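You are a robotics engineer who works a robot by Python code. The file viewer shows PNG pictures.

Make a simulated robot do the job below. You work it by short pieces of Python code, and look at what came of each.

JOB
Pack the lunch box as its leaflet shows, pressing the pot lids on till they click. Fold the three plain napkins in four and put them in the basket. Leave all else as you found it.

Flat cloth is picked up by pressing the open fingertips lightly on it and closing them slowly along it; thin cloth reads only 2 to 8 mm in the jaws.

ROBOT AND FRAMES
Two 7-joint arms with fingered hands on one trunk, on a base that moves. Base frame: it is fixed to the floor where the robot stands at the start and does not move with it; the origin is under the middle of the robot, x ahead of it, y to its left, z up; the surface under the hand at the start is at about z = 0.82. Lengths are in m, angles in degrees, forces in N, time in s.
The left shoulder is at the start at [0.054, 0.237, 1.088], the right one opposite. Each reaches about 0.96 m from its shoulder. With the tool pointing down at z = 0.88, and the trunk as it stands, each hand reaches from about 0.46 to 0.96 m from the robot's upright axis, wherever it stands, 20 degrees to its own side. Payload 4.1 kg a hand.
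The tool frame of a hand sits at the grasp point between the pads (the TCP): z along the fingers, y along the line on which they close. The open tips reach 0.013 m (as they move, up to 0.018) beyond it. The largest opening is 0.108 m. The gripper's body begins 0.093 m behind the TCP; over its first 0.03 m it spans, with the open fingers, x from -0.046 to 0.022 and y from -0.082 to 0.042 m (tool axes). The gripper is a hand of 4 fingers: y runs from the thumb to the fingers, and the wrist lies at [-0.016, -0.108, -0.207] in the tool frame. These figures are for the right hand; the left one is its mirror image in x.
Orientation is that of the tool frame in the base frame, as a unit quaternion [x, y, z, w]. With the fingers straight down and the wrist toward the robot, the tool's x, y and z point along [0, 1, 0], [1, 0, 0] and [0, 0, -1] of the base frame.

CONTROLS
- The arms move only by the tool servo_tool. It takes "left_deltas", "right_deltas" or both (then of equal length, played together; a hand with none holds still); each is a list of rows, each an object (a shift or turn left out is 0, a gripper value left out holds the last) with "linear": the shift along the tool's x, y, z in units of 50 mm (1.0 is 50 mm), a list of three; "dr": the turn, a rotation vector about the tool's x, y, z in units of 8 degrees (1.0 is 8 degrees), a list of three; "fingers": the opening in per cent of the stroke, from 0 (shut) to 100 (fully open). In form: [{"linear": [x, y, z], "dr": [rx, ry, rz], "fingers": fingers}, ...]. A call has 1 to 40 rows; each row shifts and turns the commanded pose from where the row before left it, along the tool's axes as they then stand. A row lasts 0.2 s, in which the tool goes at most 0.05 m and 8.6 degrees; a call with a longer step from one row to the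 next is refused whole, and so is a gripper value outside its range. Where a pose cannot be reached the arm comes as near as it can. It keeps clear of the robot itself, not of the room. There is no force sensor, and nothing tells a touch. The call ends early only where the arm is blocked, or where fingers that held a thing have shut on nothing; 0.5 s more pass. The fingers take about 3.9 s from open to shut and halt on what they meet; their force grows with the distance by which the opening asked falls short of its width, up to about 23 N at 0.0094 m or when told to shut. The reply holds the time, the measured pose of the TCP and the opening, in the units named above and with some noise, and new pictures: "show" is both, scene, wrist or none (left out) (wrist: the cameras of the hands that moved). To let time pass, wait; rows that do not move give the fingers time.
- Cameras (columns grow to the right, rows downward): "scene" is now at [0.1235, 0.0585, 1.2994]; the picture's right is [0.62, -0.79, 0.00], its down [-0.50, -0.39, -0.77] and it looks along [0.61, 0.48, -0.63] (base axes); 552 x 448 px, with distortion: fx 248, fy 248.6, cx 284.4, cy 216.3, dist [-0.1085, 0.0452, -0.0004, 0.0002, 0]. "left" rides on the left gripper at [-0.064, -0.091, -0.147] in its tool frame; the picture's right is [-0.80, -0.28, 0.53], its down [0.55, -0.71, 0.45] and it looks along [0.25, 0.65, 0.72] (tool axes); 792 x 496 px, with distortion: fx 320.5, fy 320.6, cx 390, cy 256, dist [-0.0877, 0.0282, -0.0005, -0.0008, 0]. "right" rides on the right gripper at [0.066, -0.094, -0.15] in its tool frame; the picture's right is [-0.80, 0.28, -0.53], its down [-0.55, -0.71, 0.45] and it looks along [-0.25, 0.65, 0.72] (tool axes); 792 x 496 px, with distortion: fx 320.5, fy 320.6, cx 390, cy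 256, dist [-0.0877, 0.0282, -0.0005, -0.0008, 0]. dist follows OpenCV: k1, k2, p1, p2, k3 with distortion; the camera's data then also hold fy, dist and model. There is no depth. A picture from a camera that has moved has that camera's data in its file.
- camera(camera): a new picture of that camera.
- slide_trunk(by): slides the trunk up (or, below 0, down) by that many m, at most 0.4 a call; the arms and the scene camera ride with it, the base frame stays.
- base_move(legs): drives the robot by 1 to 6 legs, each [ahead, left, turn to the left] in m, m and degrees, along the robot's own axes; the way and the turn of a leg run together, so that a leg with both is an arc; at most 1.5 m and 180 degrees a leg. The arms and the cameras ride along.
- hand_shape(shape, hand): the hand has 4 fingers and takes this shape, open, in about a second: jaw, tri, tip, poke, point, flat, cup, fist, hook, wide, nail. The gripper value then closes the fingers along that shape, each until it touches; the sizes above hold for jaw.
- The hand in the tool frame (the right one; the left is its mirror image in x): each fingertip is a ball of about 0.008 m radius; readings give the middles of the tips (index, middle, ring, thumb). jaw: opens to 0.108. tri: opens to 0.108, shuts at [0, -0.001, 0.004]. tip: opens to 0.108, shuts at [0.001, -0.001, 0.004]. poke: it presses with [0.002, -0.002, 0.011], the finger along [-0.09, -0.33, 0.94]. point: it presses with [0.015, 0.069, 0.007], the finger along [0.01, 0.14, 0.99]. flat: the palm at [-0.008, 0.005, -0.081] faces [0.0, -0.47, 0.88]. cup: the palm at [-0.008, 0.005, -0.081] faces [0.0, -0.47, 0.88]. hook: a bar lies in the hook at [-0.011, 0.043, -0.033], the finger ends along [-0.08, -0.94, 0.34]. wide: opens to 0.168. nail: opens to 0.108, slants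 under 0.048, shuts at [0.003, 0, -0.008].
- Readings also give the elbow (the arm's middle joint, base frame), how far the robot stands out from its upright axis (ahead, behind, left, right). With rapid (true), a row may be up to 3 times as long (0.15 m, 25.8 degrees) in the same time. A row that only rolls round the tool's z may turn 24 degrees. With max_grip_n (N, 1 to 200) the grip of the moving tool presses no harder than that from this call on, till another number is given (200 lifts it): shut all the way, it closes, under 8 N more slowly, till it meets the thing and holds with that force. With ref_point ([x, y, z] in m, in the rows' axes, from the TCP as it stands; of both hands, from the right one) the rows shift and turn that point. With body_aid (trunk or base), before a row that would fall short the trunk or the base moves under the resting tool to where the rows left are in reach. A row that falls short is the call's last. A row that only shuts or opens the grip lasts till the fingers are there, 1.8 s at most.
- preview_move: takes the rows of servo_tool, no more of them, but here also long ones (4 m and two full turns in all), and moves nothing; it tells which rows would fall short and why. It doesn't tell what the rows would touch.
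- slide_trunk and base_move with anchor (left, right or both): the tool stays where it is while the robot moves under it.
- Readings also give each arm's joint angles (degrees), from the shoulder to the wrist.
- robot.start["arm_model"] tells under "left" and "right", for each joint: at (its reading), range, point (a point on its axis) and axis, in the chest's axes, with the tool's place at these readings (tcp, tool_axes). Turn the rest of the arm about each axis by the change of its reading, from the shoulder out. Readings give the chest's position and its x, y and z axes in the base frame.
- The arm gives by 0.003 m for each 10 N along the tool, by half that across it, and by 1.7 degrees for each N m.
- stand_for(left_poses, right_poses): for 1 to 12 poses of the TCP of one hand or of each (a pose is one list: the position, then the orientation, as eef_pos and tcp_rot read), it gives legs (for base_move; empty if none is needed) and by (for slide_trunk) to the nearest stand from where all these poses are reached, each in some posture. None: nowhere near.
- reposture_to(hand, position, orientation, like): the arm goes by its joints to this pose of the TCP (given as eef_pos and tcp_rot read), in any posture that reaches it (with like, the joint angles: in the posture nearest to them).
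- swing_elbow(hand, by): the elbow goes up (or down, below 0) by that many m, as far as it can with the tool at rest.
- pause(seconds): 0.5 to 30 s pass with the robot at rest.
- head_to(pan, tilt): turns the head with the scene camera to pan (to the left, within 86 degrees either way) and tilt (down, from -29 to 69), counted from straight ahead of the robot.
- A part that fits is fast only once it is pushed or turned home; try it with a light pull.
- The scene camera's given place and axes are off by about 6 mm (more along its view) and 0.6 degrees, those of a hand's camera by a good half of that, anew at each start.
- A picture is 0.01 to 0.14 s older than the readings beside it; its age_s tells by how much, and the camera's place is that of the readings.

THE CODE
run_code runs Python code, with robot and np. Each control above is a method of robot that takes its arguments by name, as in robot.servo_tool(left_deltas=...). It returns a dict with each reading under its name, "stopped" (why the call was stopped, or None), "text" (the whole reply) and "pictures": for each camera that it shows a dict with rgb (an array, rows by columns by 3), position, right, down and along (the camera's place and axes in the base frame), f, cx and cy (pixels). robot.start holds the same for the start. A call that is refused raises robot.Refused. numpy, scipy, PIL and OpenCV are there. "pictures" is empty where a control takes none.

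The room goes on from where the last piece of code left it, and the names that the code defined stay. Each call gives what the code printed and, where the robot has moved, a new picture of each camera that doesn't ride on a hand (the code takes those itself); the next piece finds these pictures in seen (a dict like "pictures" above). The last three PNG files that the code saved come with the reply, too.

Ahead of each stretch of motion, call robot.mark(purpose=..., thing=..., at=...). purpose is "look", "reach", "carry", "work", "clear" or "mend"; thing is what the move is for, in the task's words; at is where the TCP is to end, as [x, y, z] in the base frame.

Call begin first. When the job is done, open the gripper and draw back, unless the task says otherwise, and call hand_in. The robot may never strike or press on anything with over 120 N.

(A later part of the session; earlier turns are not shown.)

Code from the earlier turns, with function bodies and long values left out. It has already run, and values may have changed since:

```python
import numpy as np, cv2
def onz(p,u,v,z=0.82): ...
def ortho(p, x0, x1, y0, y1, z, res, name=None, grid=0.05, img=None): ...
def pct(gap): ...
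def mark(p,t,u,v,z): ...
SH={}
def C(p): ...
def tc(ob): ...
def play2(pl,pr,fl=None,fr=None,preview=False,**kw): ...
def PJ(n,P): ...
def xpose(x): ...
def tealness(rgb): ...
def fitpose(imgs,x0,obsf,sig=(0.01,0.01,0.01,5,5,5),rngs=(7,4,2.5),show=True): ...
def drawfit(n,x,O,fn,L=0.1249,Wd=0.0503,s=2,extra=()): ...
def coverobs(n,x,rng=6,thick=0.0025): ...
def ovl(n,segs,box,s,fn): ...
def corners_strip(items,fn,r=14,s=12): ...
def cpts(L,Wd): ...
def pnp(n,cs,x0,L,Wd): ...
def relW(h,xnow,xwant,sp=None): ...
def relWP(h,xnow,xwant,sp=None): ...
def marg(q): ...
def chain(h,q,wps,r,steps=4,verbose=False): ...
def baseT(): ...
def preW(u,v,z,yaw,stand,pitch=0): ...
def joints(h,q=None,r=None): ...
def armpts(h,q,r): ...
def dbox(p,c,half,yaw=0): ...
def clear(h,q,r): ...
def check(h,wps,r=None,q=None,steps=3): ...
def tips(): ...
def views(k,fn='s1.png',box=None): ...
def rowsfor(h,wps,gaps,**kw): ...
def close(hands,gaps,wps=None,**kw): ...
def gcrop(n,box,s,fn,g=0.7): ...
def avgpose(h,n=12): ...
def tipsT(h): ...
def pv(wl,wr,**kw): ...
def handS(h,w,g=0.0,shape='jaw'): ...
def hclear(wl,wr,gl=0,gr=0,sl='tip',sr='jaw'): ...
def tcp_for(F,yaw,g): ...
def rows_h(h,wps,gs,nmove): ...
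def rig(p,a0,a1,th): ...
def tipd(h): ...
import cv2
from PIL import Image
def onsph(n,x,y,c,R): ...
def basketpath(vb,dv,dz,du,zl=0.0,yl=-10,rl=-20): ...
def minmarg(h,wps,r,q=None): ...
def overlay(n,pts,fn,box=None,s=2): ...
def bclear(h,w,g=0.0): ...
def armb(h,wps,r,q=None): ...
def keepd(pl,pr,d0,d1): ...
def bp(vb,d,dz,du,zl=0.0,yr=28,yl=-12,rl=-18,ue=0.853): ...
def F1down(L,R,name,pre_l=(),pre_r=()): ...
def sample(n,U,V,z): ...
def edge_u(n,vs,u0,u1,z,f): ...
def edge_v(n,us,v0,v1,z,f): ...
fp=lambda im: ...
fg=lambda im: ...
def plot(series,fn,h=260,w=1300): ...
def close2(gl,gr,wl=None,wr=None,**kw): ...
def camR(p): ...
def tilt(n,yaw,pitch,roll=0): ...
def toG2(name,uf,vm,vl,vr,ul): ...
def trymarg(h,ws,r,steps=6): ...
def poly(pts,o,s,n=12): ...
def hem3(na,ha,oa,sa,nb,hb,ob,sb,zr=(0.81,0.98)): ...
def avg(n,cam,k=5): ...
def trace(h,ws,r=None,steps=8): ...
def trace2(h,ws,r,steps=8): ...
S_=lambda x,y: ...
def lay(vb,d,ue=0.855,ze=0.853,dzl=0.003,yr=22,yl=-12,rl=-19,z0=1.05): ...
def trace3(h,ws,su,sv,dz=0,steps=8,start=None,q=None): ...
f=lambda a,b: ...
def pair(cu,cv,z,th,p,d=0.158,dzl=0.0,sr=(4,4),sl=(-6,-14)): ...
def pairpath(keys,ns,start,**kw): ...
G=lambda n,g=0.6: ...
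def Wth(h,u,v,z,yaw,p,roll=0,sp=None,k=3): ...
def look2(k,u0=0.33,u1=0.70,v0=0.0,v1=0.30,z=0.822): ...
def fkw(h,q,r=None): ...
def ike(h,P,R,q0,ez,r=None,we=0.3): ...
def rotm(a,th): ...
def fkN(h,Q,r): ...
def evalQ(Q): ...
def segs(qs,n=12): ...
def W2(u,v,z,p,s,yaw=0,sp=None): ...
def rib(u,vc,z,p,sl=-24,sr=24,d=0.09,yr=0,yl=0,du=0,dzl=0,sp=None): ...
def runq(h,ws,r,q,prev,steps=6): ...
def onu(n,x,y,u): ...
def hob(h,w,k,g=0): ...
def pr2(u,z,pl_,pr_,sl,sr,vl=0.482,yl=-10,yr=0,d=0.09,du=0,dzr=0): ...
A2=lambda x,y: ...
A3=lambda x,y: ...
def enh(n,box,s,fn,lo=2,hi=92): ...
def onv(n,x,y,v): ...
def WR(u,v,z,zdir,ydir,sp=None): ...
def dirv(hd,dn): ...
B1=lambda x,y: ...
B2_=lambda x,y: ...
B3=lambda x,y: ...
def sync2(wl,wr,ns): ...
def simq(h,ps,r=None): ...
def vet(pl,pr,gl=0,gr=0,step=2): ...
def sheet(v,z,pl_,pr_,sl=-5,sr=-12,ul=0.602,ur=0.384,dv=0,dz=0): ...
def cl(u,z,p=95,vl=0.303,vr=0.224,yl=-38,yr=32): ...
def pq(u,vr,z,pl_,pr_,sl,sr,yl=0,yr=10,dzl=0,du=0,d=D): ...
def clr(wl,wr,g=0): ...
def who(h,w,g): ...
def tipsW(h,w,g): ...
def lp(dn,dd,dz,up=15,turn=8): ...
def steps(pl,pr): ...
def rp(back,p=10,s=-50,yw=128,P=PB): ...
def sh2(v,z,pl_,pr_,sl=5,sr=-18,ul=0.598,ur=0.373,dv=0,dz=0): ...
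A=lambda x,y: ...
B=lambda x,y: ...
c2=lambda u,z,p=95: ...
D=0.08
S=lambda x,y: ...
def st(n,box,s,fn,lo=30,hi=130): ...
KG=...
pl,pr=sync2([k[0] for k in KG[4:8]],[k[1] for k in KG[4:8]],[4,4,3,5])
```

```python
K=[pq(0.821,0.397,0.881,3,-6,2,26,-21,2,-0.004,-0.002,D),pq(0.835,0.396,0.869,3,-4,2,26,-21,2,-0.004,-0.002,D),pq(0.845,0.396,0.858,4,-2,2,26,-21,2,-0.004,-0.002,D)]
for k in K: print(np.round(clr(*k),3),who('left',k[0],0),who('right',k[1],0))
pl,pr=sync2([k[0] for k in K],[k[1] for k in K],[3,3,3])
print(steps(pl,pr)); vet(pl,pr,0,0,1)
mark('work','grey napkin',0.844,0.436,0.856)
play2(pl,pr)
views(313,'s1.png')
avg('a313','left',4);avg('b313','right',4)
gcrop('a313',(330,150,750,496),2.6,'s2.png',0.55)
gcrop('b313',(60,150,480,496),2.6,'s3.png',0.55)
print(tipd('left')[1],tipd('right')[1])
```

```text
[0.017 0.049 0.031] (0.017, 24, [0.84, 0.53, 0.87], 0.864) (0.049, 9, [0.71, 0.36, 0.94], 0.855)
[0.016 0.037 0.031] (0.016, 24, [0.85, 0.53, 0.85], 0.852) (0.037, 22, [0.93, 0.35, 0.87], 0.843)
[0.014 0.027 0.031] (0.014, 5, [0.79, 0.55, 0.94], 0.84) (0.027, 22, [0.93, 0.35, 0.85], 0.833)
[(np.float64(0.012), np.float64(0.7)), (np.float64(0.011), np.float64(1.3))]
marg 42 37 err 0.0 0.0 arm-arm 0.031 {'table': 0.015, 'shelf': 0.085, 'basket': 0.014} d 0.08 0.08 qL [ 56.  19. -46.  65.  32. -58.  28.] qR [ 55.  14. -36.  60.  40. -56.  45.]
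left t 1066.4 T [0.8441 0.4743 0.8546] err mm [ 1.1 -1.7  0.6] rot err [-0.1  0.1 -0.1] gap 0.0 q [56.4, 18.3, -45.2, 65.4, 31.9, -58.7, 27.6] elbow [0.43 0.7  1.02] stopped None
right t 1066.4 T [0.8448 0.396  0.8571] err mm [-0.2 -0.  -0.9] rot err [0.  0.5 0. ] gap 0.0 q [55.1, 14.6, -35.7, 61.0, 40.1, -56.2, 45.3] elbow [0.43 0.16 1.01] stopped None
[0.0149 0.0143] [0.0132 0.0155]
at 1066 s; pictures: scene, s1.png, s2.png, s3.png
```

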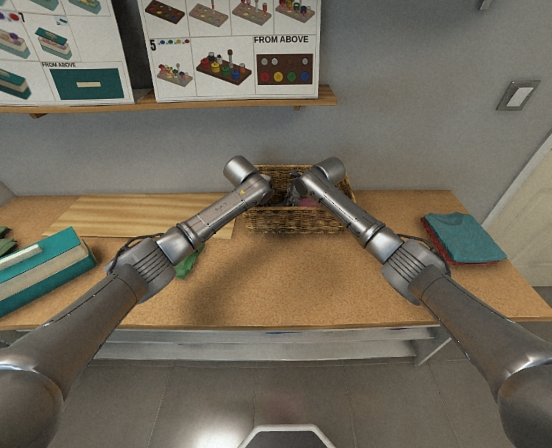

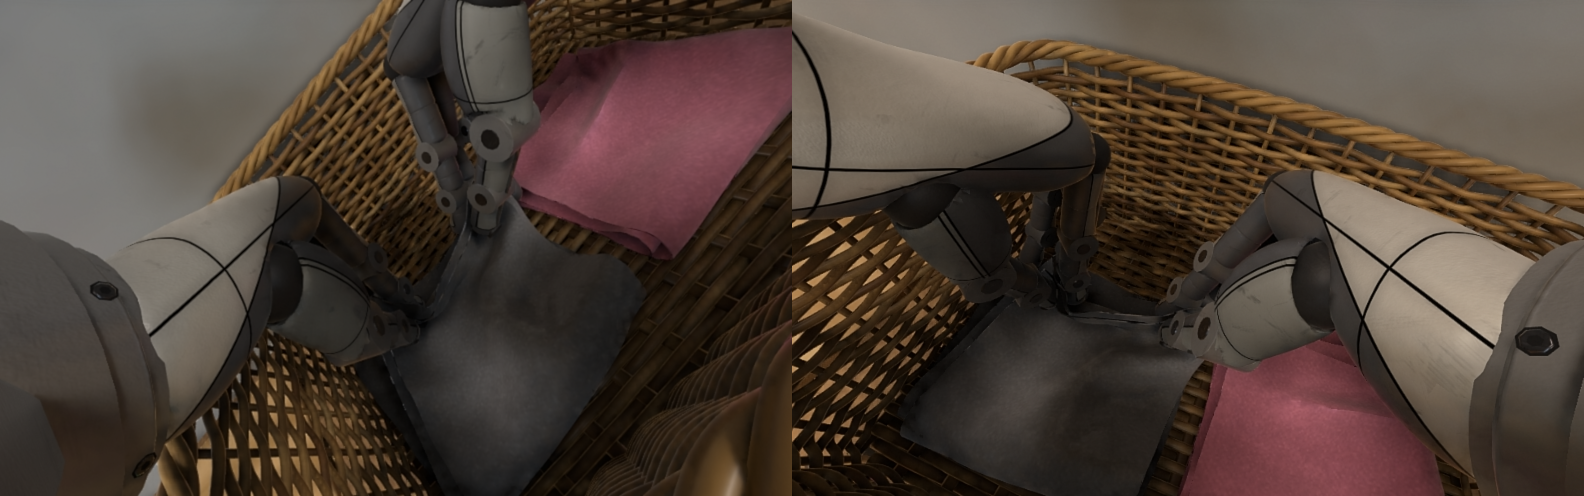

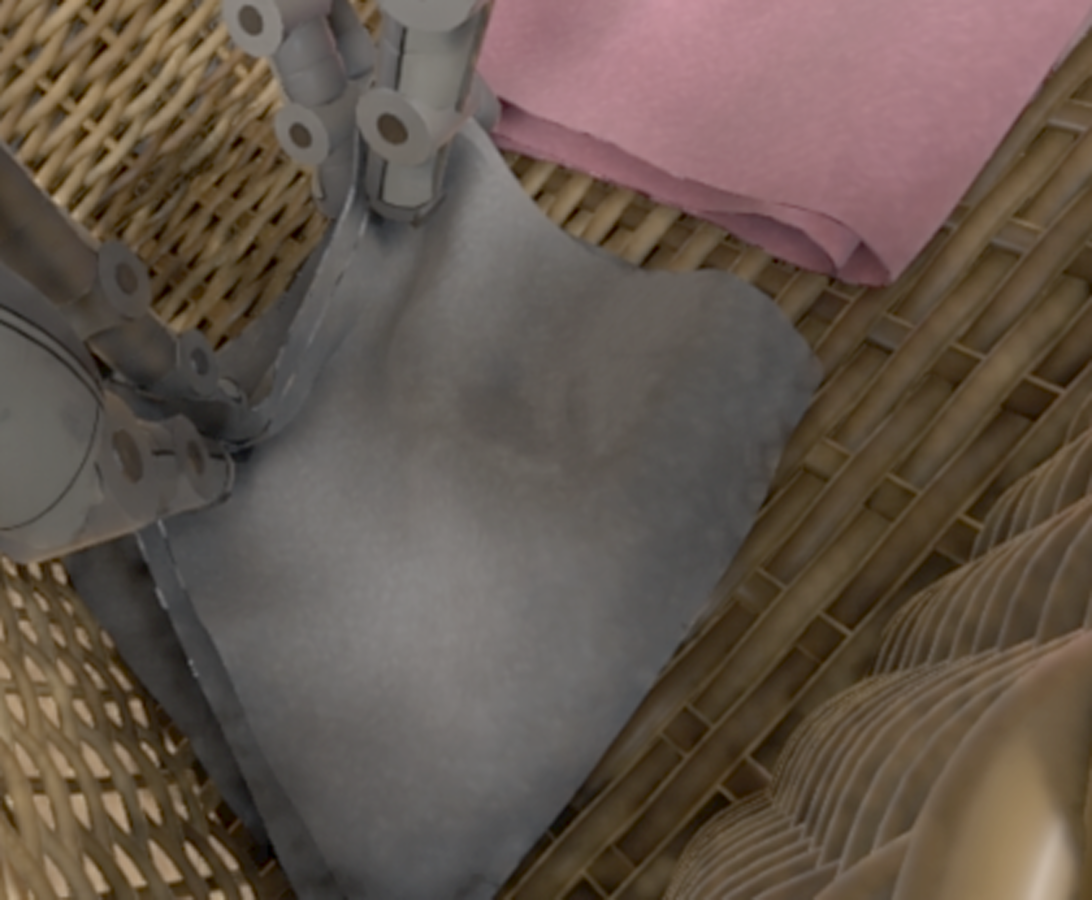

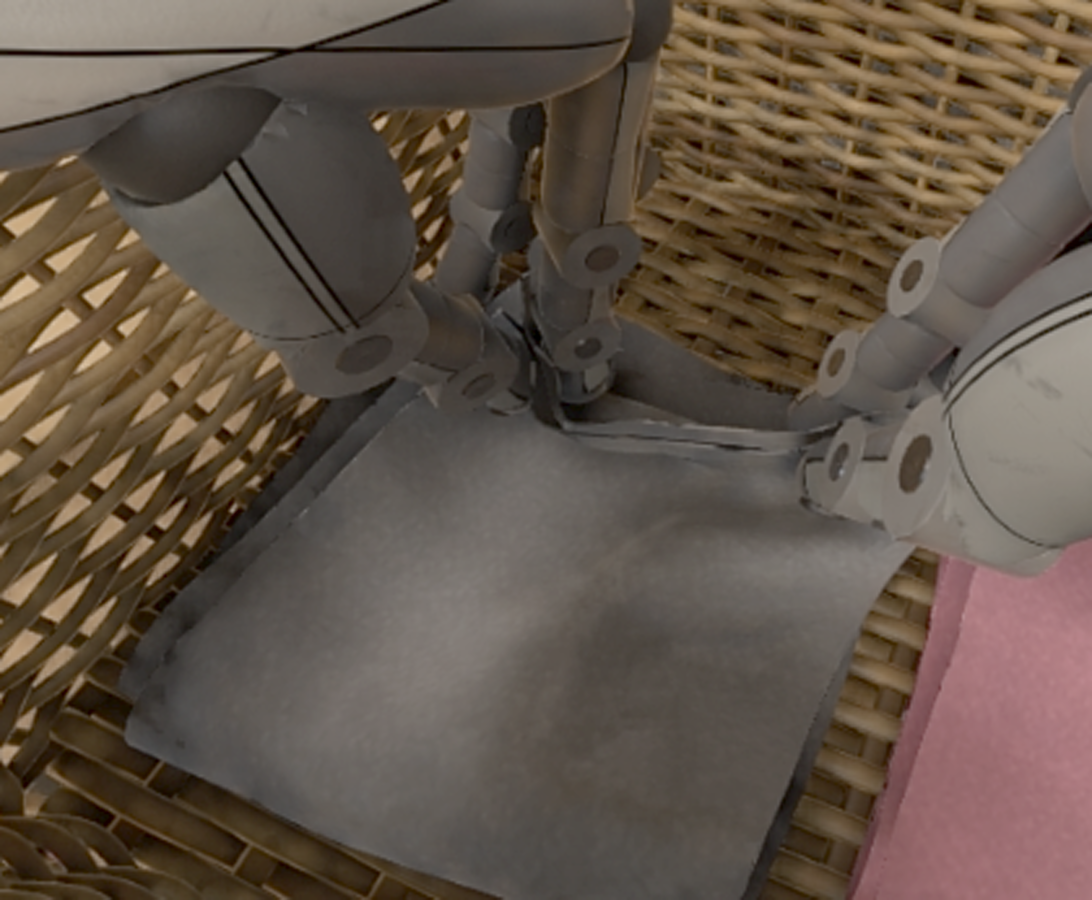

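```python
for n,x0,pts in (('b313',60,[(622,318),(700,360),(790,400),(125,735),(500,895),(120,680),(330,405),(770,880),(840,700)]),('a313',330,[(325,235),(265,310),(215,355),(820,370),(500,890),(65,560),(265,845),(140,535)])):
    for x,y in pts: print(n,(x,y),onz(C(n),x0+x/2.6,150+y/2.6,0.835).round(3),onz(C(n),x0+x/2.6,150+y/2.6,0.845).round(3))
print(tipsT('left'),tipsT('right'))
```

```text
b313 (622, 318) [0.866 0.467 0.835] [0.86  0.463 0.845]
b313 (700, 360) [0.862 0.443 0.835] [0.857 0.44  0.845]
b313 (790, 400) [0.86  0.417 0.835] [0.855 0.416 0.845]
b313 (125, 735) [0.744 0.507 0.835] [0.745 0.5   0.845]
b313 (500, 895) [0.747 0.428 0.835] [0.747 0.426 0.845]
b313 (120, 680) [0.751 0.515 0.835] [0.752 0.508 0.845]
b313 (330, 405) [0.816 0.518 0.835] [0.813 0.511 0.845]
b313 (770, 880) [0.765 0.384 0.835] [0.765 0.384 0.845]
b313 (840, 700) [0.799 0.382 0.835] [0.797 0.382 0.845]
a313 (325, 235) [0.862 0.412 0.835] [0.853 0.414 0.845]
a313 (265, 310) [0.861 0.437 0.835] [0.852 0.437 0.845]
a313 (215, 355) [0.864 0.454 0.835] [0.855 0.453 0.845]
a313 (820, 370) [0.756 0.387 0.835] [0.754 0.39  0.845]
a313 (500, 890) [0.743 0.487 0.835] [0.742 0.484 0.845]
a313 (65, 560) [0.858 0.519 0.835] [0.849 0.515 0.845]
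a313 (265, 845) [0.775 0.516 0.835] [0.771 0.512 0.845]
a313 (140, 535) [0.845 0.499 0.835] [0.837 0.496 0.845]
[[0.8434 0.4632 0.8502]
 [0.851  0.4792 0.8489]
 [0.8542 0.4994 0.8542]
 [0.837  0.4766 0.8501]] [[0.8487 0.4062 0.8566]
 [0.8476 0.3879 0.8475]
 [0.8453 0.3717 0.8448]
 [0.8386 0.3979 0.8551]]
at 1066 s; pictures: none, as the robot has not moved
```

```python
K=[pq(0.850,0.396,0.860,12,7,2,26,-21,2,-0.004,-0.002,D),pq(0.852,0.396,0.864,13,8,2,26,-21,2,-0.004,-0.002,D),pq(0.856,0.394,0.90,13,8,1,26,-20,2,-0.002,-0.002,0.083),pq(0.835,0.388,0.965,13,10,-6,25,-14,2,0,0,0.095)]
for k in K: print(np.round(clr(*k,0.022),3),who('left',k[0],0.022),who('right',k[1],0.022))
pl,pr=sync2([k[0] for k in K],[k[1] for k in K],[5,2,4,4])
gs=np.interp(np.arange(1,16),[0,5,15],[0,0.022,0.022]); g=[pct(x) for x in gs]
print(steps(pl,pr)); aa,ob=vet(pl,pr,0.022,0.022,1)
play2(pl,pr,g,g,preview=True)
```

```text
[0.004 0.017 0.031] (0.004, 5, [0.78, 0.55, 0.94], 0.839) (0.017, 22, [0.93, 0.35, 0.87], 0.837)
[0.005 0.017 0.031] (0.005, 5, [0.78, 0.55, 0.94], 0.843) (0.017, 22, [0.93, 0.35, 0.87], 0.842)
[0.021 0.018 0.035] (0.021, 22, [0.94, 0.49, 0.93], 0.881) (0.018, 22, [0.94, 0.35, 0.91], 0.878)
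[0.029 0.056 0.043] (0.029, 24, [0.86, 0.55, 0.94], 0.948) (0.056, 22, [0.94, 0.34, 0.94], 0.944)
[(np.float64(0.021), np.float64(2.0)), (np.float64(0.021), np.float64(1.8))]
marg 42 37 err 0.0 0.0 arm-arm 0.029 {'table': 0.015, 'shelf': 0.057, 'basket': 0.004} d 0.08 0.095 qL [ 54.  23. -37.  83.  28. -65.  38.] qR [ 53.  19. -34.  80.  30. -61.  52.]
['every row is in reach', 'left fingertips at the last pose, as now bent (base frame): [[0.749, 0.599, 0.963], [0.752, 0.618, 0.959], [0.75, 0.638, 0.961], [0.739, 0.61, 0.959]]']
at 1066 s; pictures: scene
```

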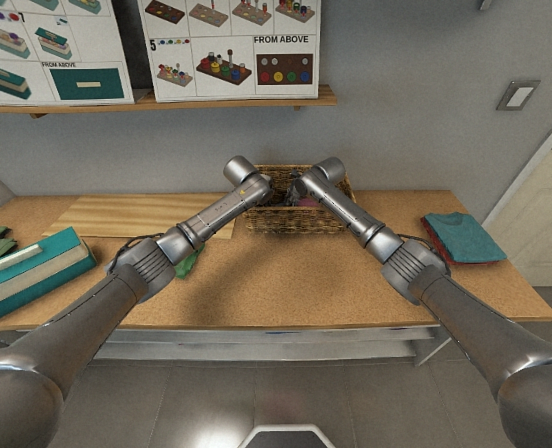

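```python
K=[pq(0.850,0.396,0.860,6,7,3,26,-20,2,-0.004,-0.001,D),pq(0.852,0.396,0.864,7,8,3,26,-20,2,-0.004,-0.001,D),pq(0.856,0.394,0.90,11,8,1,26,-19,2,-0.002,-0.002,0.083),pq(0.835,0.388,0.965,13,10,-6,25,-14,2,0,0,0.095)]
for k in K: print(np.round(clr(*k,0.022),3),who('left',k[0],0.022),who('right',k[1],0.022))
pl,pr=sync2([k[0] for k in K],[k[1] for k in K],[5,2,4,4])
print(steps(pl,pr)); aa,ob=vet(pl,pr,0.022,0.022,1)
assert ob['basket']>0.009
mark('clear','grey napkin',0.835,0.435,0.965)
play2(pl,pr,g,g)
views(314,'s1.png')
avg('a314','left',4);avg('b314','right',4)
gcrop('a314',(330,150,750,496),2.6,'s2.png',0.55)
gcrop('b314',(60,150,480,496),2.6,'s3.png',0.55)
```

```text
[0.015 0.017 0.019] (0.015, 5, [0.79, 0.55, 0.94], 0.841) (0.017, 22, [0.93, 0.35, 0.87], 0.837)
[0.015 0.017 0.02 ] (0.015, 22, [0.93, 0.5, 0.88], 0.845) (0.017, 22, [0.93, 0.35, 0.87], 0.842)
[0.019 0.018 0.031] (0.019, 22, [0.94, 0.5, 0.93], 0.881) (0.018, 22, [0.94, 0.35, 0.91], 0.878)
[0.029 0.056 0.043] (0.029, 24, [0.86, 0.55, 0.94], 0.948) (0.056, 22, [0.94, 0.34, 0.94], 0.944)
[(np.float64(0.021), np.float64(2.0)), (np.float64(0.021), np.float64(1.8))]
marg 41 37 err 0.0 0.0 arm-arm 0.019 {'table': 0.015, 'shelf': 0.057, 'basket': 0.014} d 0.08 0.095 qL [ 54.  24. -37.  83.  28. -64.  38.] qR [ 53.  19. -34.  80.  30. -61.  52.]
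left t 1070.6 T [0.835  0.4823 0.9648] err mm [ 0.  -0.7 -0.2] rot err [-0.   0.1  0.2] gap 0.0215 q [54.4, 23.7, -38.0, 82.9, 28.1, -64.8, 38.9] elbow [0.43 0.74 1.03] stopped None
right t 1070.6 T [0.8352 0.3869 0.9645] err mm [ 0.2 -1.1 -0.5] rot err [ 0.1  0.2 -0.1] gap 0.0233 q [52.6, 20.1, -33.8, 81.1, 30.5, -60.9, 52.1] elbow [0.42 0.12 1.01] stopped None
at 1071 s; pictures: scene, s1.png, s2.png, s3.png
```

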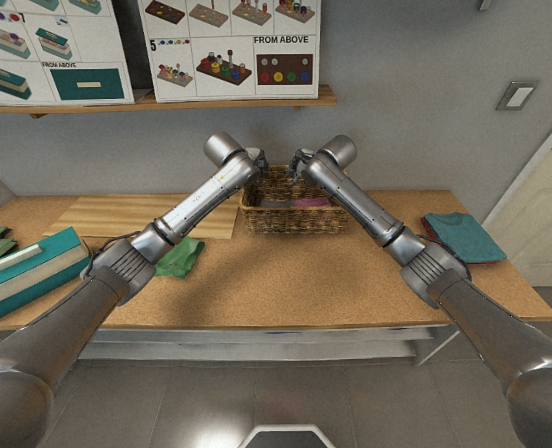

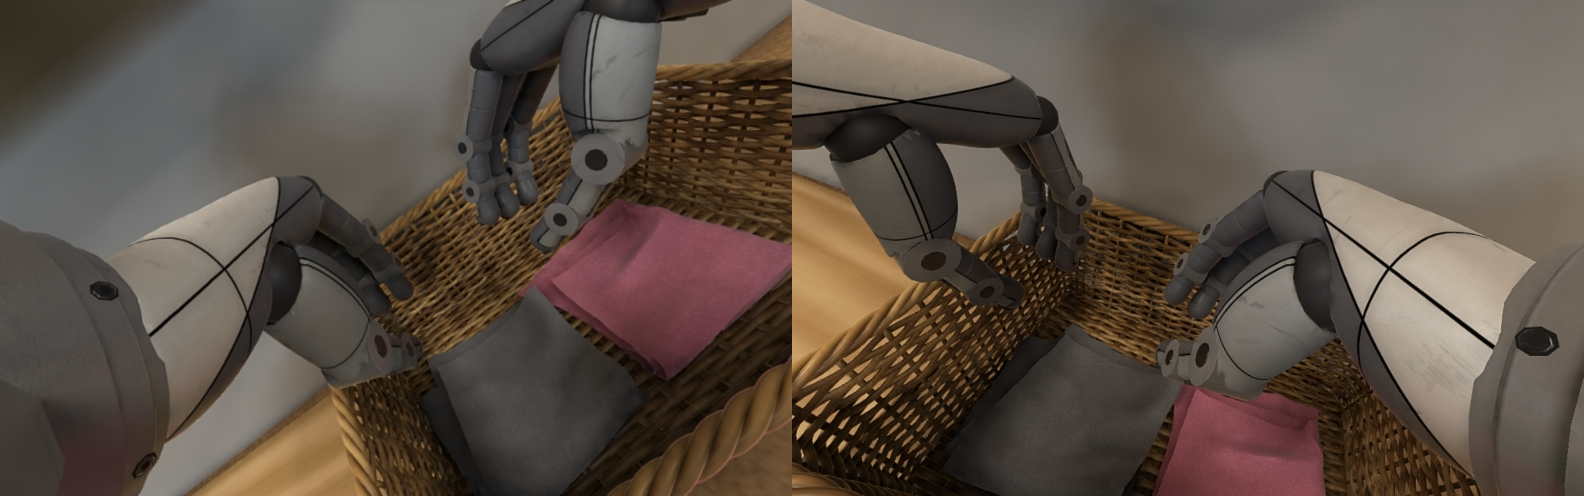

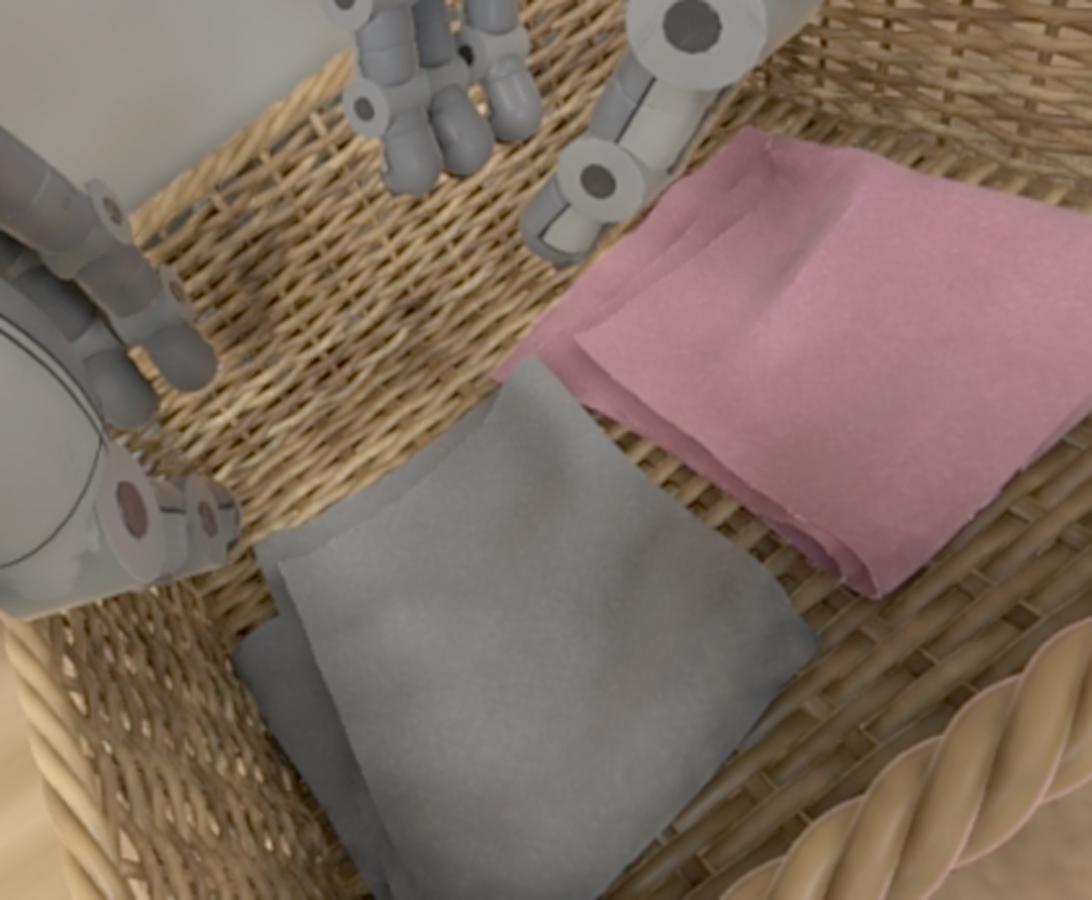

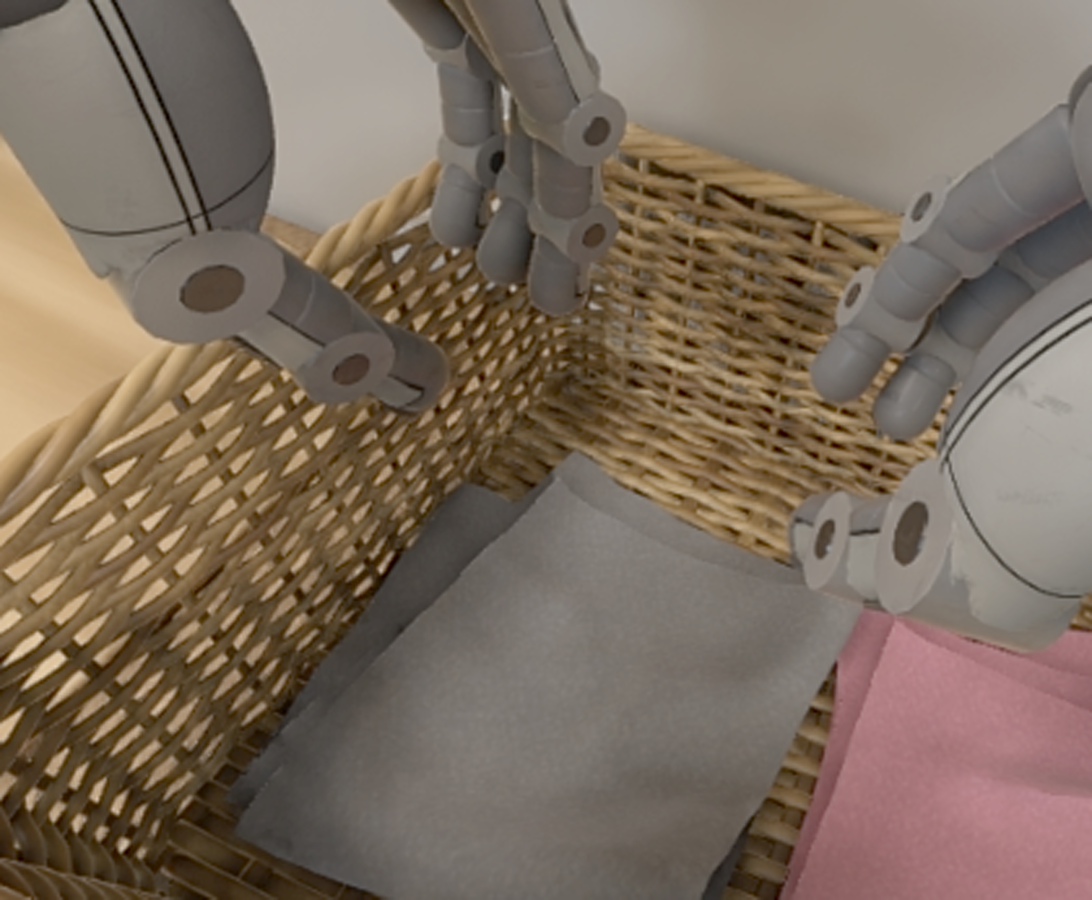

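```python
A=lambda x,y:('a314',330+x/2.6,150+y/2.6)
B=lambda x,y:('b314',60+x/2.6,150+y/2.6)
X1=tc([A(278,563),B(555,475)]);X2=tc([A(253,545),B(573,452)]);X3=tc([A(233,655),B(470,485)]);X4=tc([A(535,355),B(862,605)])
print(np.linalg.norm(X1-X3),np.linalg.norm(X2-X3),np.linalg.norm(X1-X2))
ortho(C('a314'),0.70,0.95,0.2,0.56,0.838,0.0005,'s1.png',0.05,img=G('a314'))
ortho(C('b314'),0.70,0.95,0.2,0.56,0.838,0.0005,'s2.png',0.05,img=G('b314'))
ortho(C('s314'),0.40,0.80,0.5,0.95,0.822,0.0005,'s3.png',0.05)
```

```text
[0.8685 0.4878 0.8492] [array([-0.2, -0.2]), array([-0.1,  0.3])]
[0.8879 0.4925 0.8379] [array([0.5, 0.4]), array([ 0.1, -0.6])]
[0.8634 0.5212 0.8293] [array([-0.1, -0.1]), array([-0. ,  0.1])]
[0.8675 0.3724 0.8479] [array([1.4, 0.8]), array([ 0.1, -1.7])]
0.03918625487823273 0.03865628937212339 0.02294844061862914
at 1071 s; pictures: s1.png, s2.png, s3.png
```

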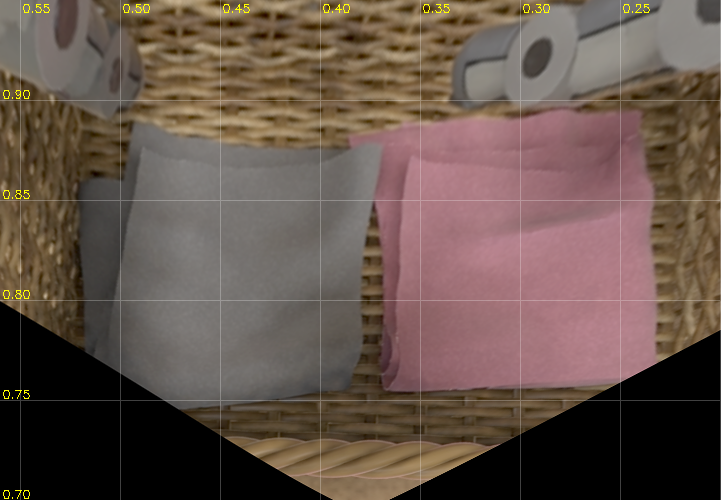

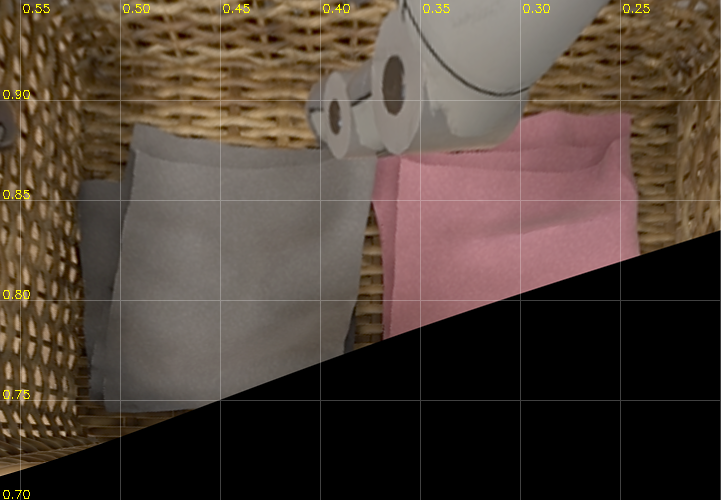

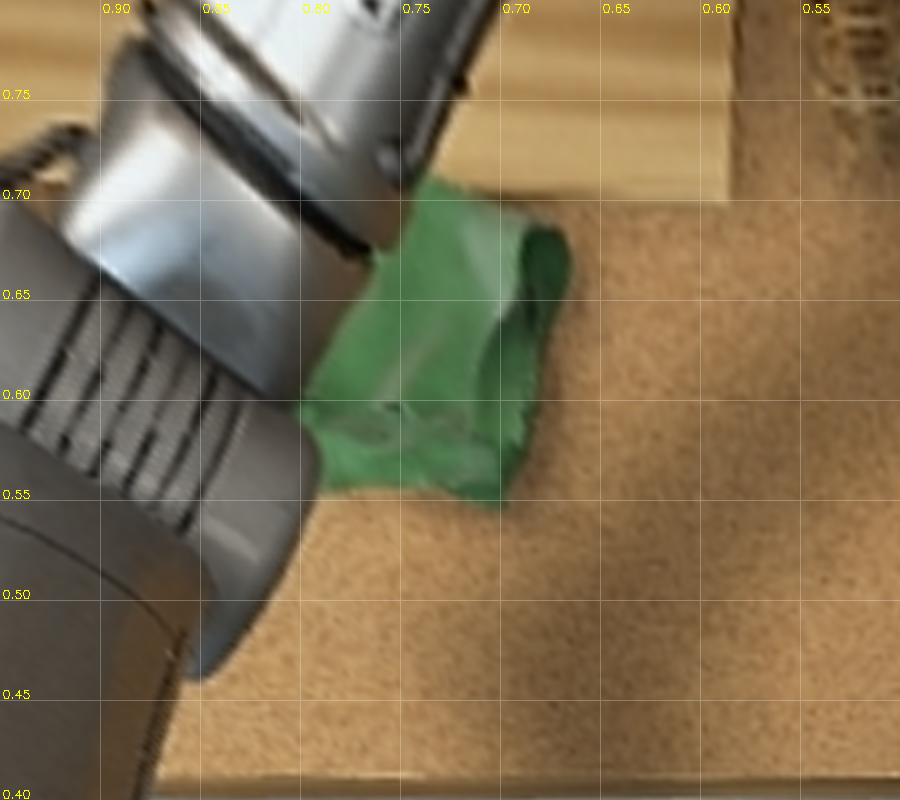

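```python
import re
res=[]
for n,p in SH.items():
    m=re.match(r'([abs])(\d+)$',n)
    if not m: continue
    im=p['rgb'].astype(int); gm=(im[...,1]>im[...,0]+25)&(im[...,1]>im[...,2]+20)
    res.append((int(m.group(2)),n,int(gm.sum())))
res.sort()
print([(n,c) for k,n,c in res if c>2500 and k>150])
```

```text
[('a151', 2654), ('a152', 2609), ('a153', 2552), ('a154', 2669), ('a155', 2994), ('a156', 3310), ('a157', 6609), ('a158', 6655), ('a159', 6620), ('a160', 6171), ('a167', 3477), ('b167', 11323), ('a181', 6230), ('b181', 6791)]
at 1071 s; pictures: none, as the robot has not moved
```

```python
out=[]
for k,n,c in res:
    if k<175: continue
    p=C(n); Pw=np.array([0.63,0.74,0.825]); d=Pw-np.array(p['position']); z=d@np.array(p['along'])
    if z<0.05: continue
    x,y=PJ(n,Pw)[0]; H,Wd=SH[n]['rgb'].shape[:2]
    if 0<x<Wd and 0<y<H:
        px=SH[n]['rgb'][int(y),int(x)].astype(int)
        if px[1]>px[0]+8 and px[1]>px[2]+5: out.append((n,round(float(np.linalg.norm(d)),2),c))
print(out)
```

```text
[('b175', 0.57, 2208), ('s175', 0.73, 476), ('s176', 0.73, 633), ('s177', 0.81, 611), ('s178', 0.81, 867), ('s179', 0.81, 947), ('s180', 0.81, 934), ('a181', 0.52, 6230), ('b181', 0.55, 6791), ('s181', 0.81, 973), ('s182', 0.74, 1350), ('s183', 0.74, 1486), ('s184', 0.74, 1360), ('s185', 0.92, 871), ('s186', 0.92, 556), ('s187', 0.92, 564), ('s188', 0.92, 569), ('s189', 0.92, 814), ('s190', 0.92, 655), ('s191', 0.92, 583), ('s192', 0.92, 655), ('s193', 0.92, 677), ('s194', 0.92, 566), ('s195', 0.92, 499), ('s198', 0.92, 570), ('s199', 0.92, 663), ('s200', 0.92, 652), ('s201', 0.92, 686), ('s203', 0.92, 474), ('s206', 0.92, 828), ('s209', 0.92, 574), ('s210', 0.92, 573), ('s213', 0.92, 443), ('s214', 0.92, 855), ('s215', 1.06, 432), ('s216', 1.06, 420), ('s217', 1.06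, 410), ('s218', 1.06, 416), ('s219', 1.06, 424), ('s220', 1.07, 416), ('s221', 1.07, 427), ('s222', 1.07, 429), ('s223', 1.07, 422), ('s224', 1.06, 437), ('s226', 0.83, 1036), ('s227', 0.83, 1016), ('s228', 0.83, 837), ('s229', 0.83, 788), ('s243', 0.96, 720), ('s244', 0.96, 720), ('s245', 0.96, 743), ('s246', 0.96, 737), ('s247', 0.96, 716), ('b248', 0.89, 220), ('s248', 0.96, 730), ('s249', 0.96, 719), ('b250', 0.62, 241), ('s254', 0.96, 728), ('b255', 0.73, 179), ('s255', 0.96, 757), ('b256', 0.83, 58), ('b257', 0.83, 68), ('b258', 0.65, 136), ('b259', 0.67, 138), ('b260', 0.64, 252), ('s261', 0.96, 751), ('s262', 0.96, 760), ('s263', 0.96, 758), ('s264', 0.96, 760), ('s265', 0.96, 658), ('s266', 0.88, 985), ('s267', 0.88, 1145), ('s268', 0.88, 1145), ('s277', 0.82, 1259), ('s278', 0.82, 1073), ('s283', 0.82, 1100), ('s284', 0.82, 1019), ('s285', 0.82, 1098), ('s286', 0.82, 1101), ('s287', 0.92, 704), ('s288', 0.92, 711), ('s291', 0.92, 667), ('b292', 0.66, 1113), ('s292', 0.92, 764), ('b293', 0.66, 703), ('s293', 0.92, 766), ('b294', 0.66, 912), ('s294', 0.93, 768), ('b295', 0.66, 877), ('s295', 0.93, 771), ('b296', 0.52, 821), ('s296', 0.92, 763), ('b297', 0.52, 771), ('s297', 0.92, 773), ('s298', 0.92, 736), ('b299', 0.71, 72), ('s299', 0.93, 426), ('b300', 0.75, 96), ('s300', 0.93, 601), ('s301', 0.93, 535), ('s302', 0.92, 405), ('s303', 0.92, 413), ('s304', 0.93, 828), ('s305', 0.93, 838), ('s306', 0.93, 838), ('s307', 0.93, 840), ('s310', 0.82, 1228), ('s311', 0.82, 896), ('s314', 0.82, 969)]
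at 1071 s; pictures: none, as the robot has not moved
```

```python
def around(n,P,rad,s,g=0.75):
    x,y=PJ(n,P)[0]; x,y=int(x),int(y); im=SH[n]['rgb']; im=cv2.copyMakeBorder(im,rad,rad,rad,rad,cv2.BORDER_CONSTANT)
    a=im[y:y+2*rad,x:x+2*rad].astype(float); a=(255*(a/255)**g).astype(np.uint8)
    return cv2.resize(a,None,fx=s,fy=s,interpolation=cv2.INTER_CUBIC)
P=[0.63,0.74,0.825]
Image.fromarray(np.vstack([np.hstack([around('a181',P,80,4),around('b181',P,80,4)]),np.hstack([around('s183',P,40,8),around('b296',P,80,4)])])).save('s1.png')
a=ortho(C('a181'),0.50,0.76,0.62,0.86,0.824,0.0004,'s2.png',0.05)
a=ortho(C('b181'),0.50,0.76,0.62,0.86,0.824,0.0004,'s3.png',0.05)
```

```text
at 1071 s; pictures: s1.png, s2.png, s3.png
```

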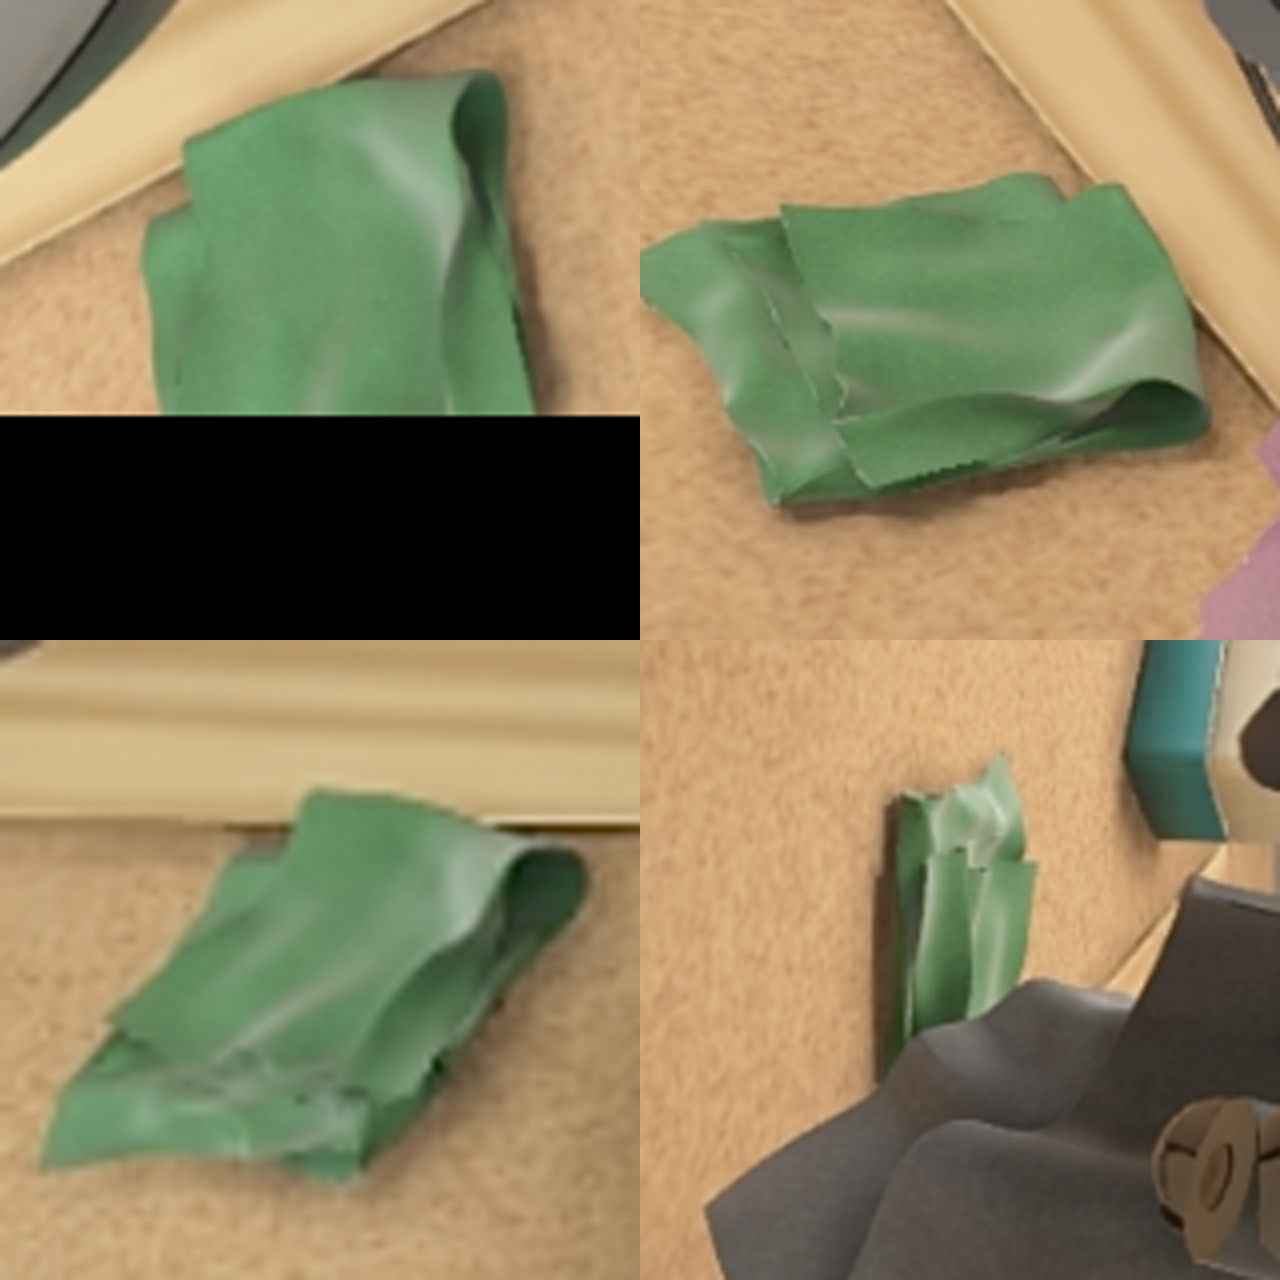

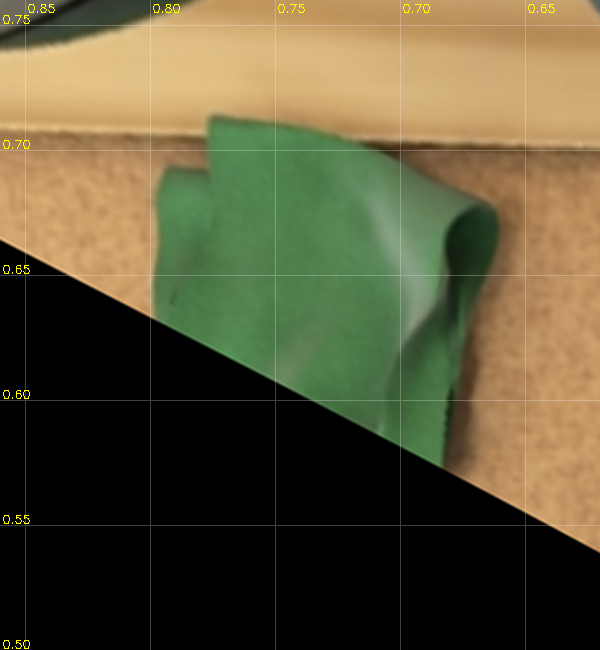

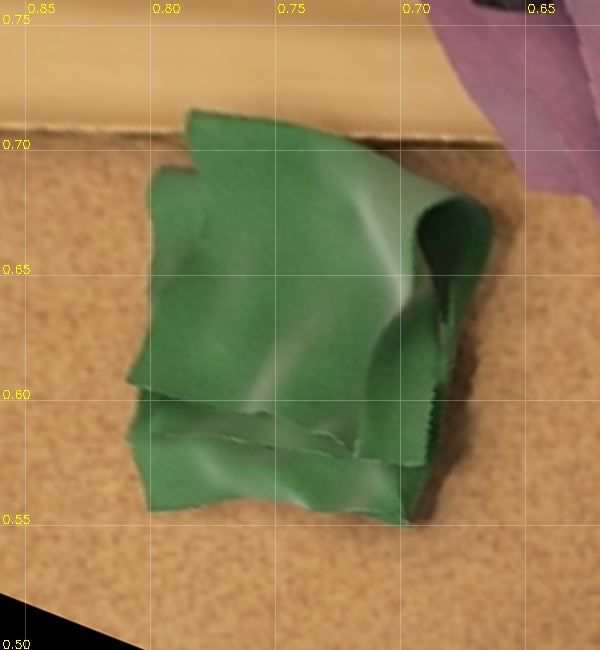

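```python
import linecache
ks=[k for k in linecache.cache if not k.endswith('.py')]
print(len(ks),ks[-3:])
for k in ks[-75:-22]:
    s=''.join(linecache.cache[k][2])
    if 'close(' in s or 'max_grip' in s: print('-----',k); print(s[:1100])
```

```text
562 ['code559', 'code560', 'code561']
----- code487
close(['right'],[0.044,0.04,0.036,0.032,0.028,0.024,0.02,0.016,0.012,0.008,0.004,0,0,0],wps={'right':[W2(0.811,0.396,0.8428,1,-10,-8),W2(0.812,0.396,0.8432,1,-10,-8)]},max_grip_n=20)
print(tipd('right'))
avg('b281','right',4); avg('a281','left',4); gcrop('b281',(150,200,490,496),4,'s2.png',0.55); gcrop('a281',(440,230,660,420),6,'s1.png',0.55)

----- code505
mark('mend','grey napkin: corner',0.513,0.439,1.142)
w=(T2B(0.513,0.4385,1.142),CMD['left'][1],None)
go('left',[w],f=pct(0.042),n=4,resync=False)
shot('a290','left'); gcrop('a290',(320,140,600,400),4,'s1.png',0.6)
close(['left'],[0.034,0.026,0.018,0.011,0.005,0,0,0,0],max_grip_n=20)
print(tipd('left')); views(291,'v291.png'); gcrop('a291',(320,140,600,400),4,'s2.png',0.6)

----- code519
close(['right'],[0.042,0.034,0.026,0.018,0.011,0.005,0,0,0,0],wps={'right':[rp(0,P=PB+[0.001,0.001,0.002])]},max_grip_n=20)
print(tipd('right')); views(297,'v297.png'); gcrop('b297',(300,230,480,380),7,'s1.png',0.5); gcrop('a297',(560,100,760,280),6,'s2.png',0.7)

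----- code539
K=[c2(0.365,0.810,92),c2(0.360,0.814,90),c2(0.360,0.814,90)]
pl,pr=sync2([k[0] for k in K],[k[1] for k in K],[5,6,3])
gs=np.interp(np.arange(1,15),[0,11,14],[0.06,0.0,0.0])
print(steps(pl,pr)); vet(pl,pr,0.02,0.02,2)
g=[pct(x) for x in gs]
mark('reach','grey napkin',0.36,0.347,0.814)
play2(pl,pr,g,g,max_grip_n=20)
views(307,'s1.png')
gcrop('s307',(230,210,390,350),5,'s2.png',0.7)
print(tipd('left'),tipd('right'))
at 1071 s; pictures: none, as the robot has not moved
```

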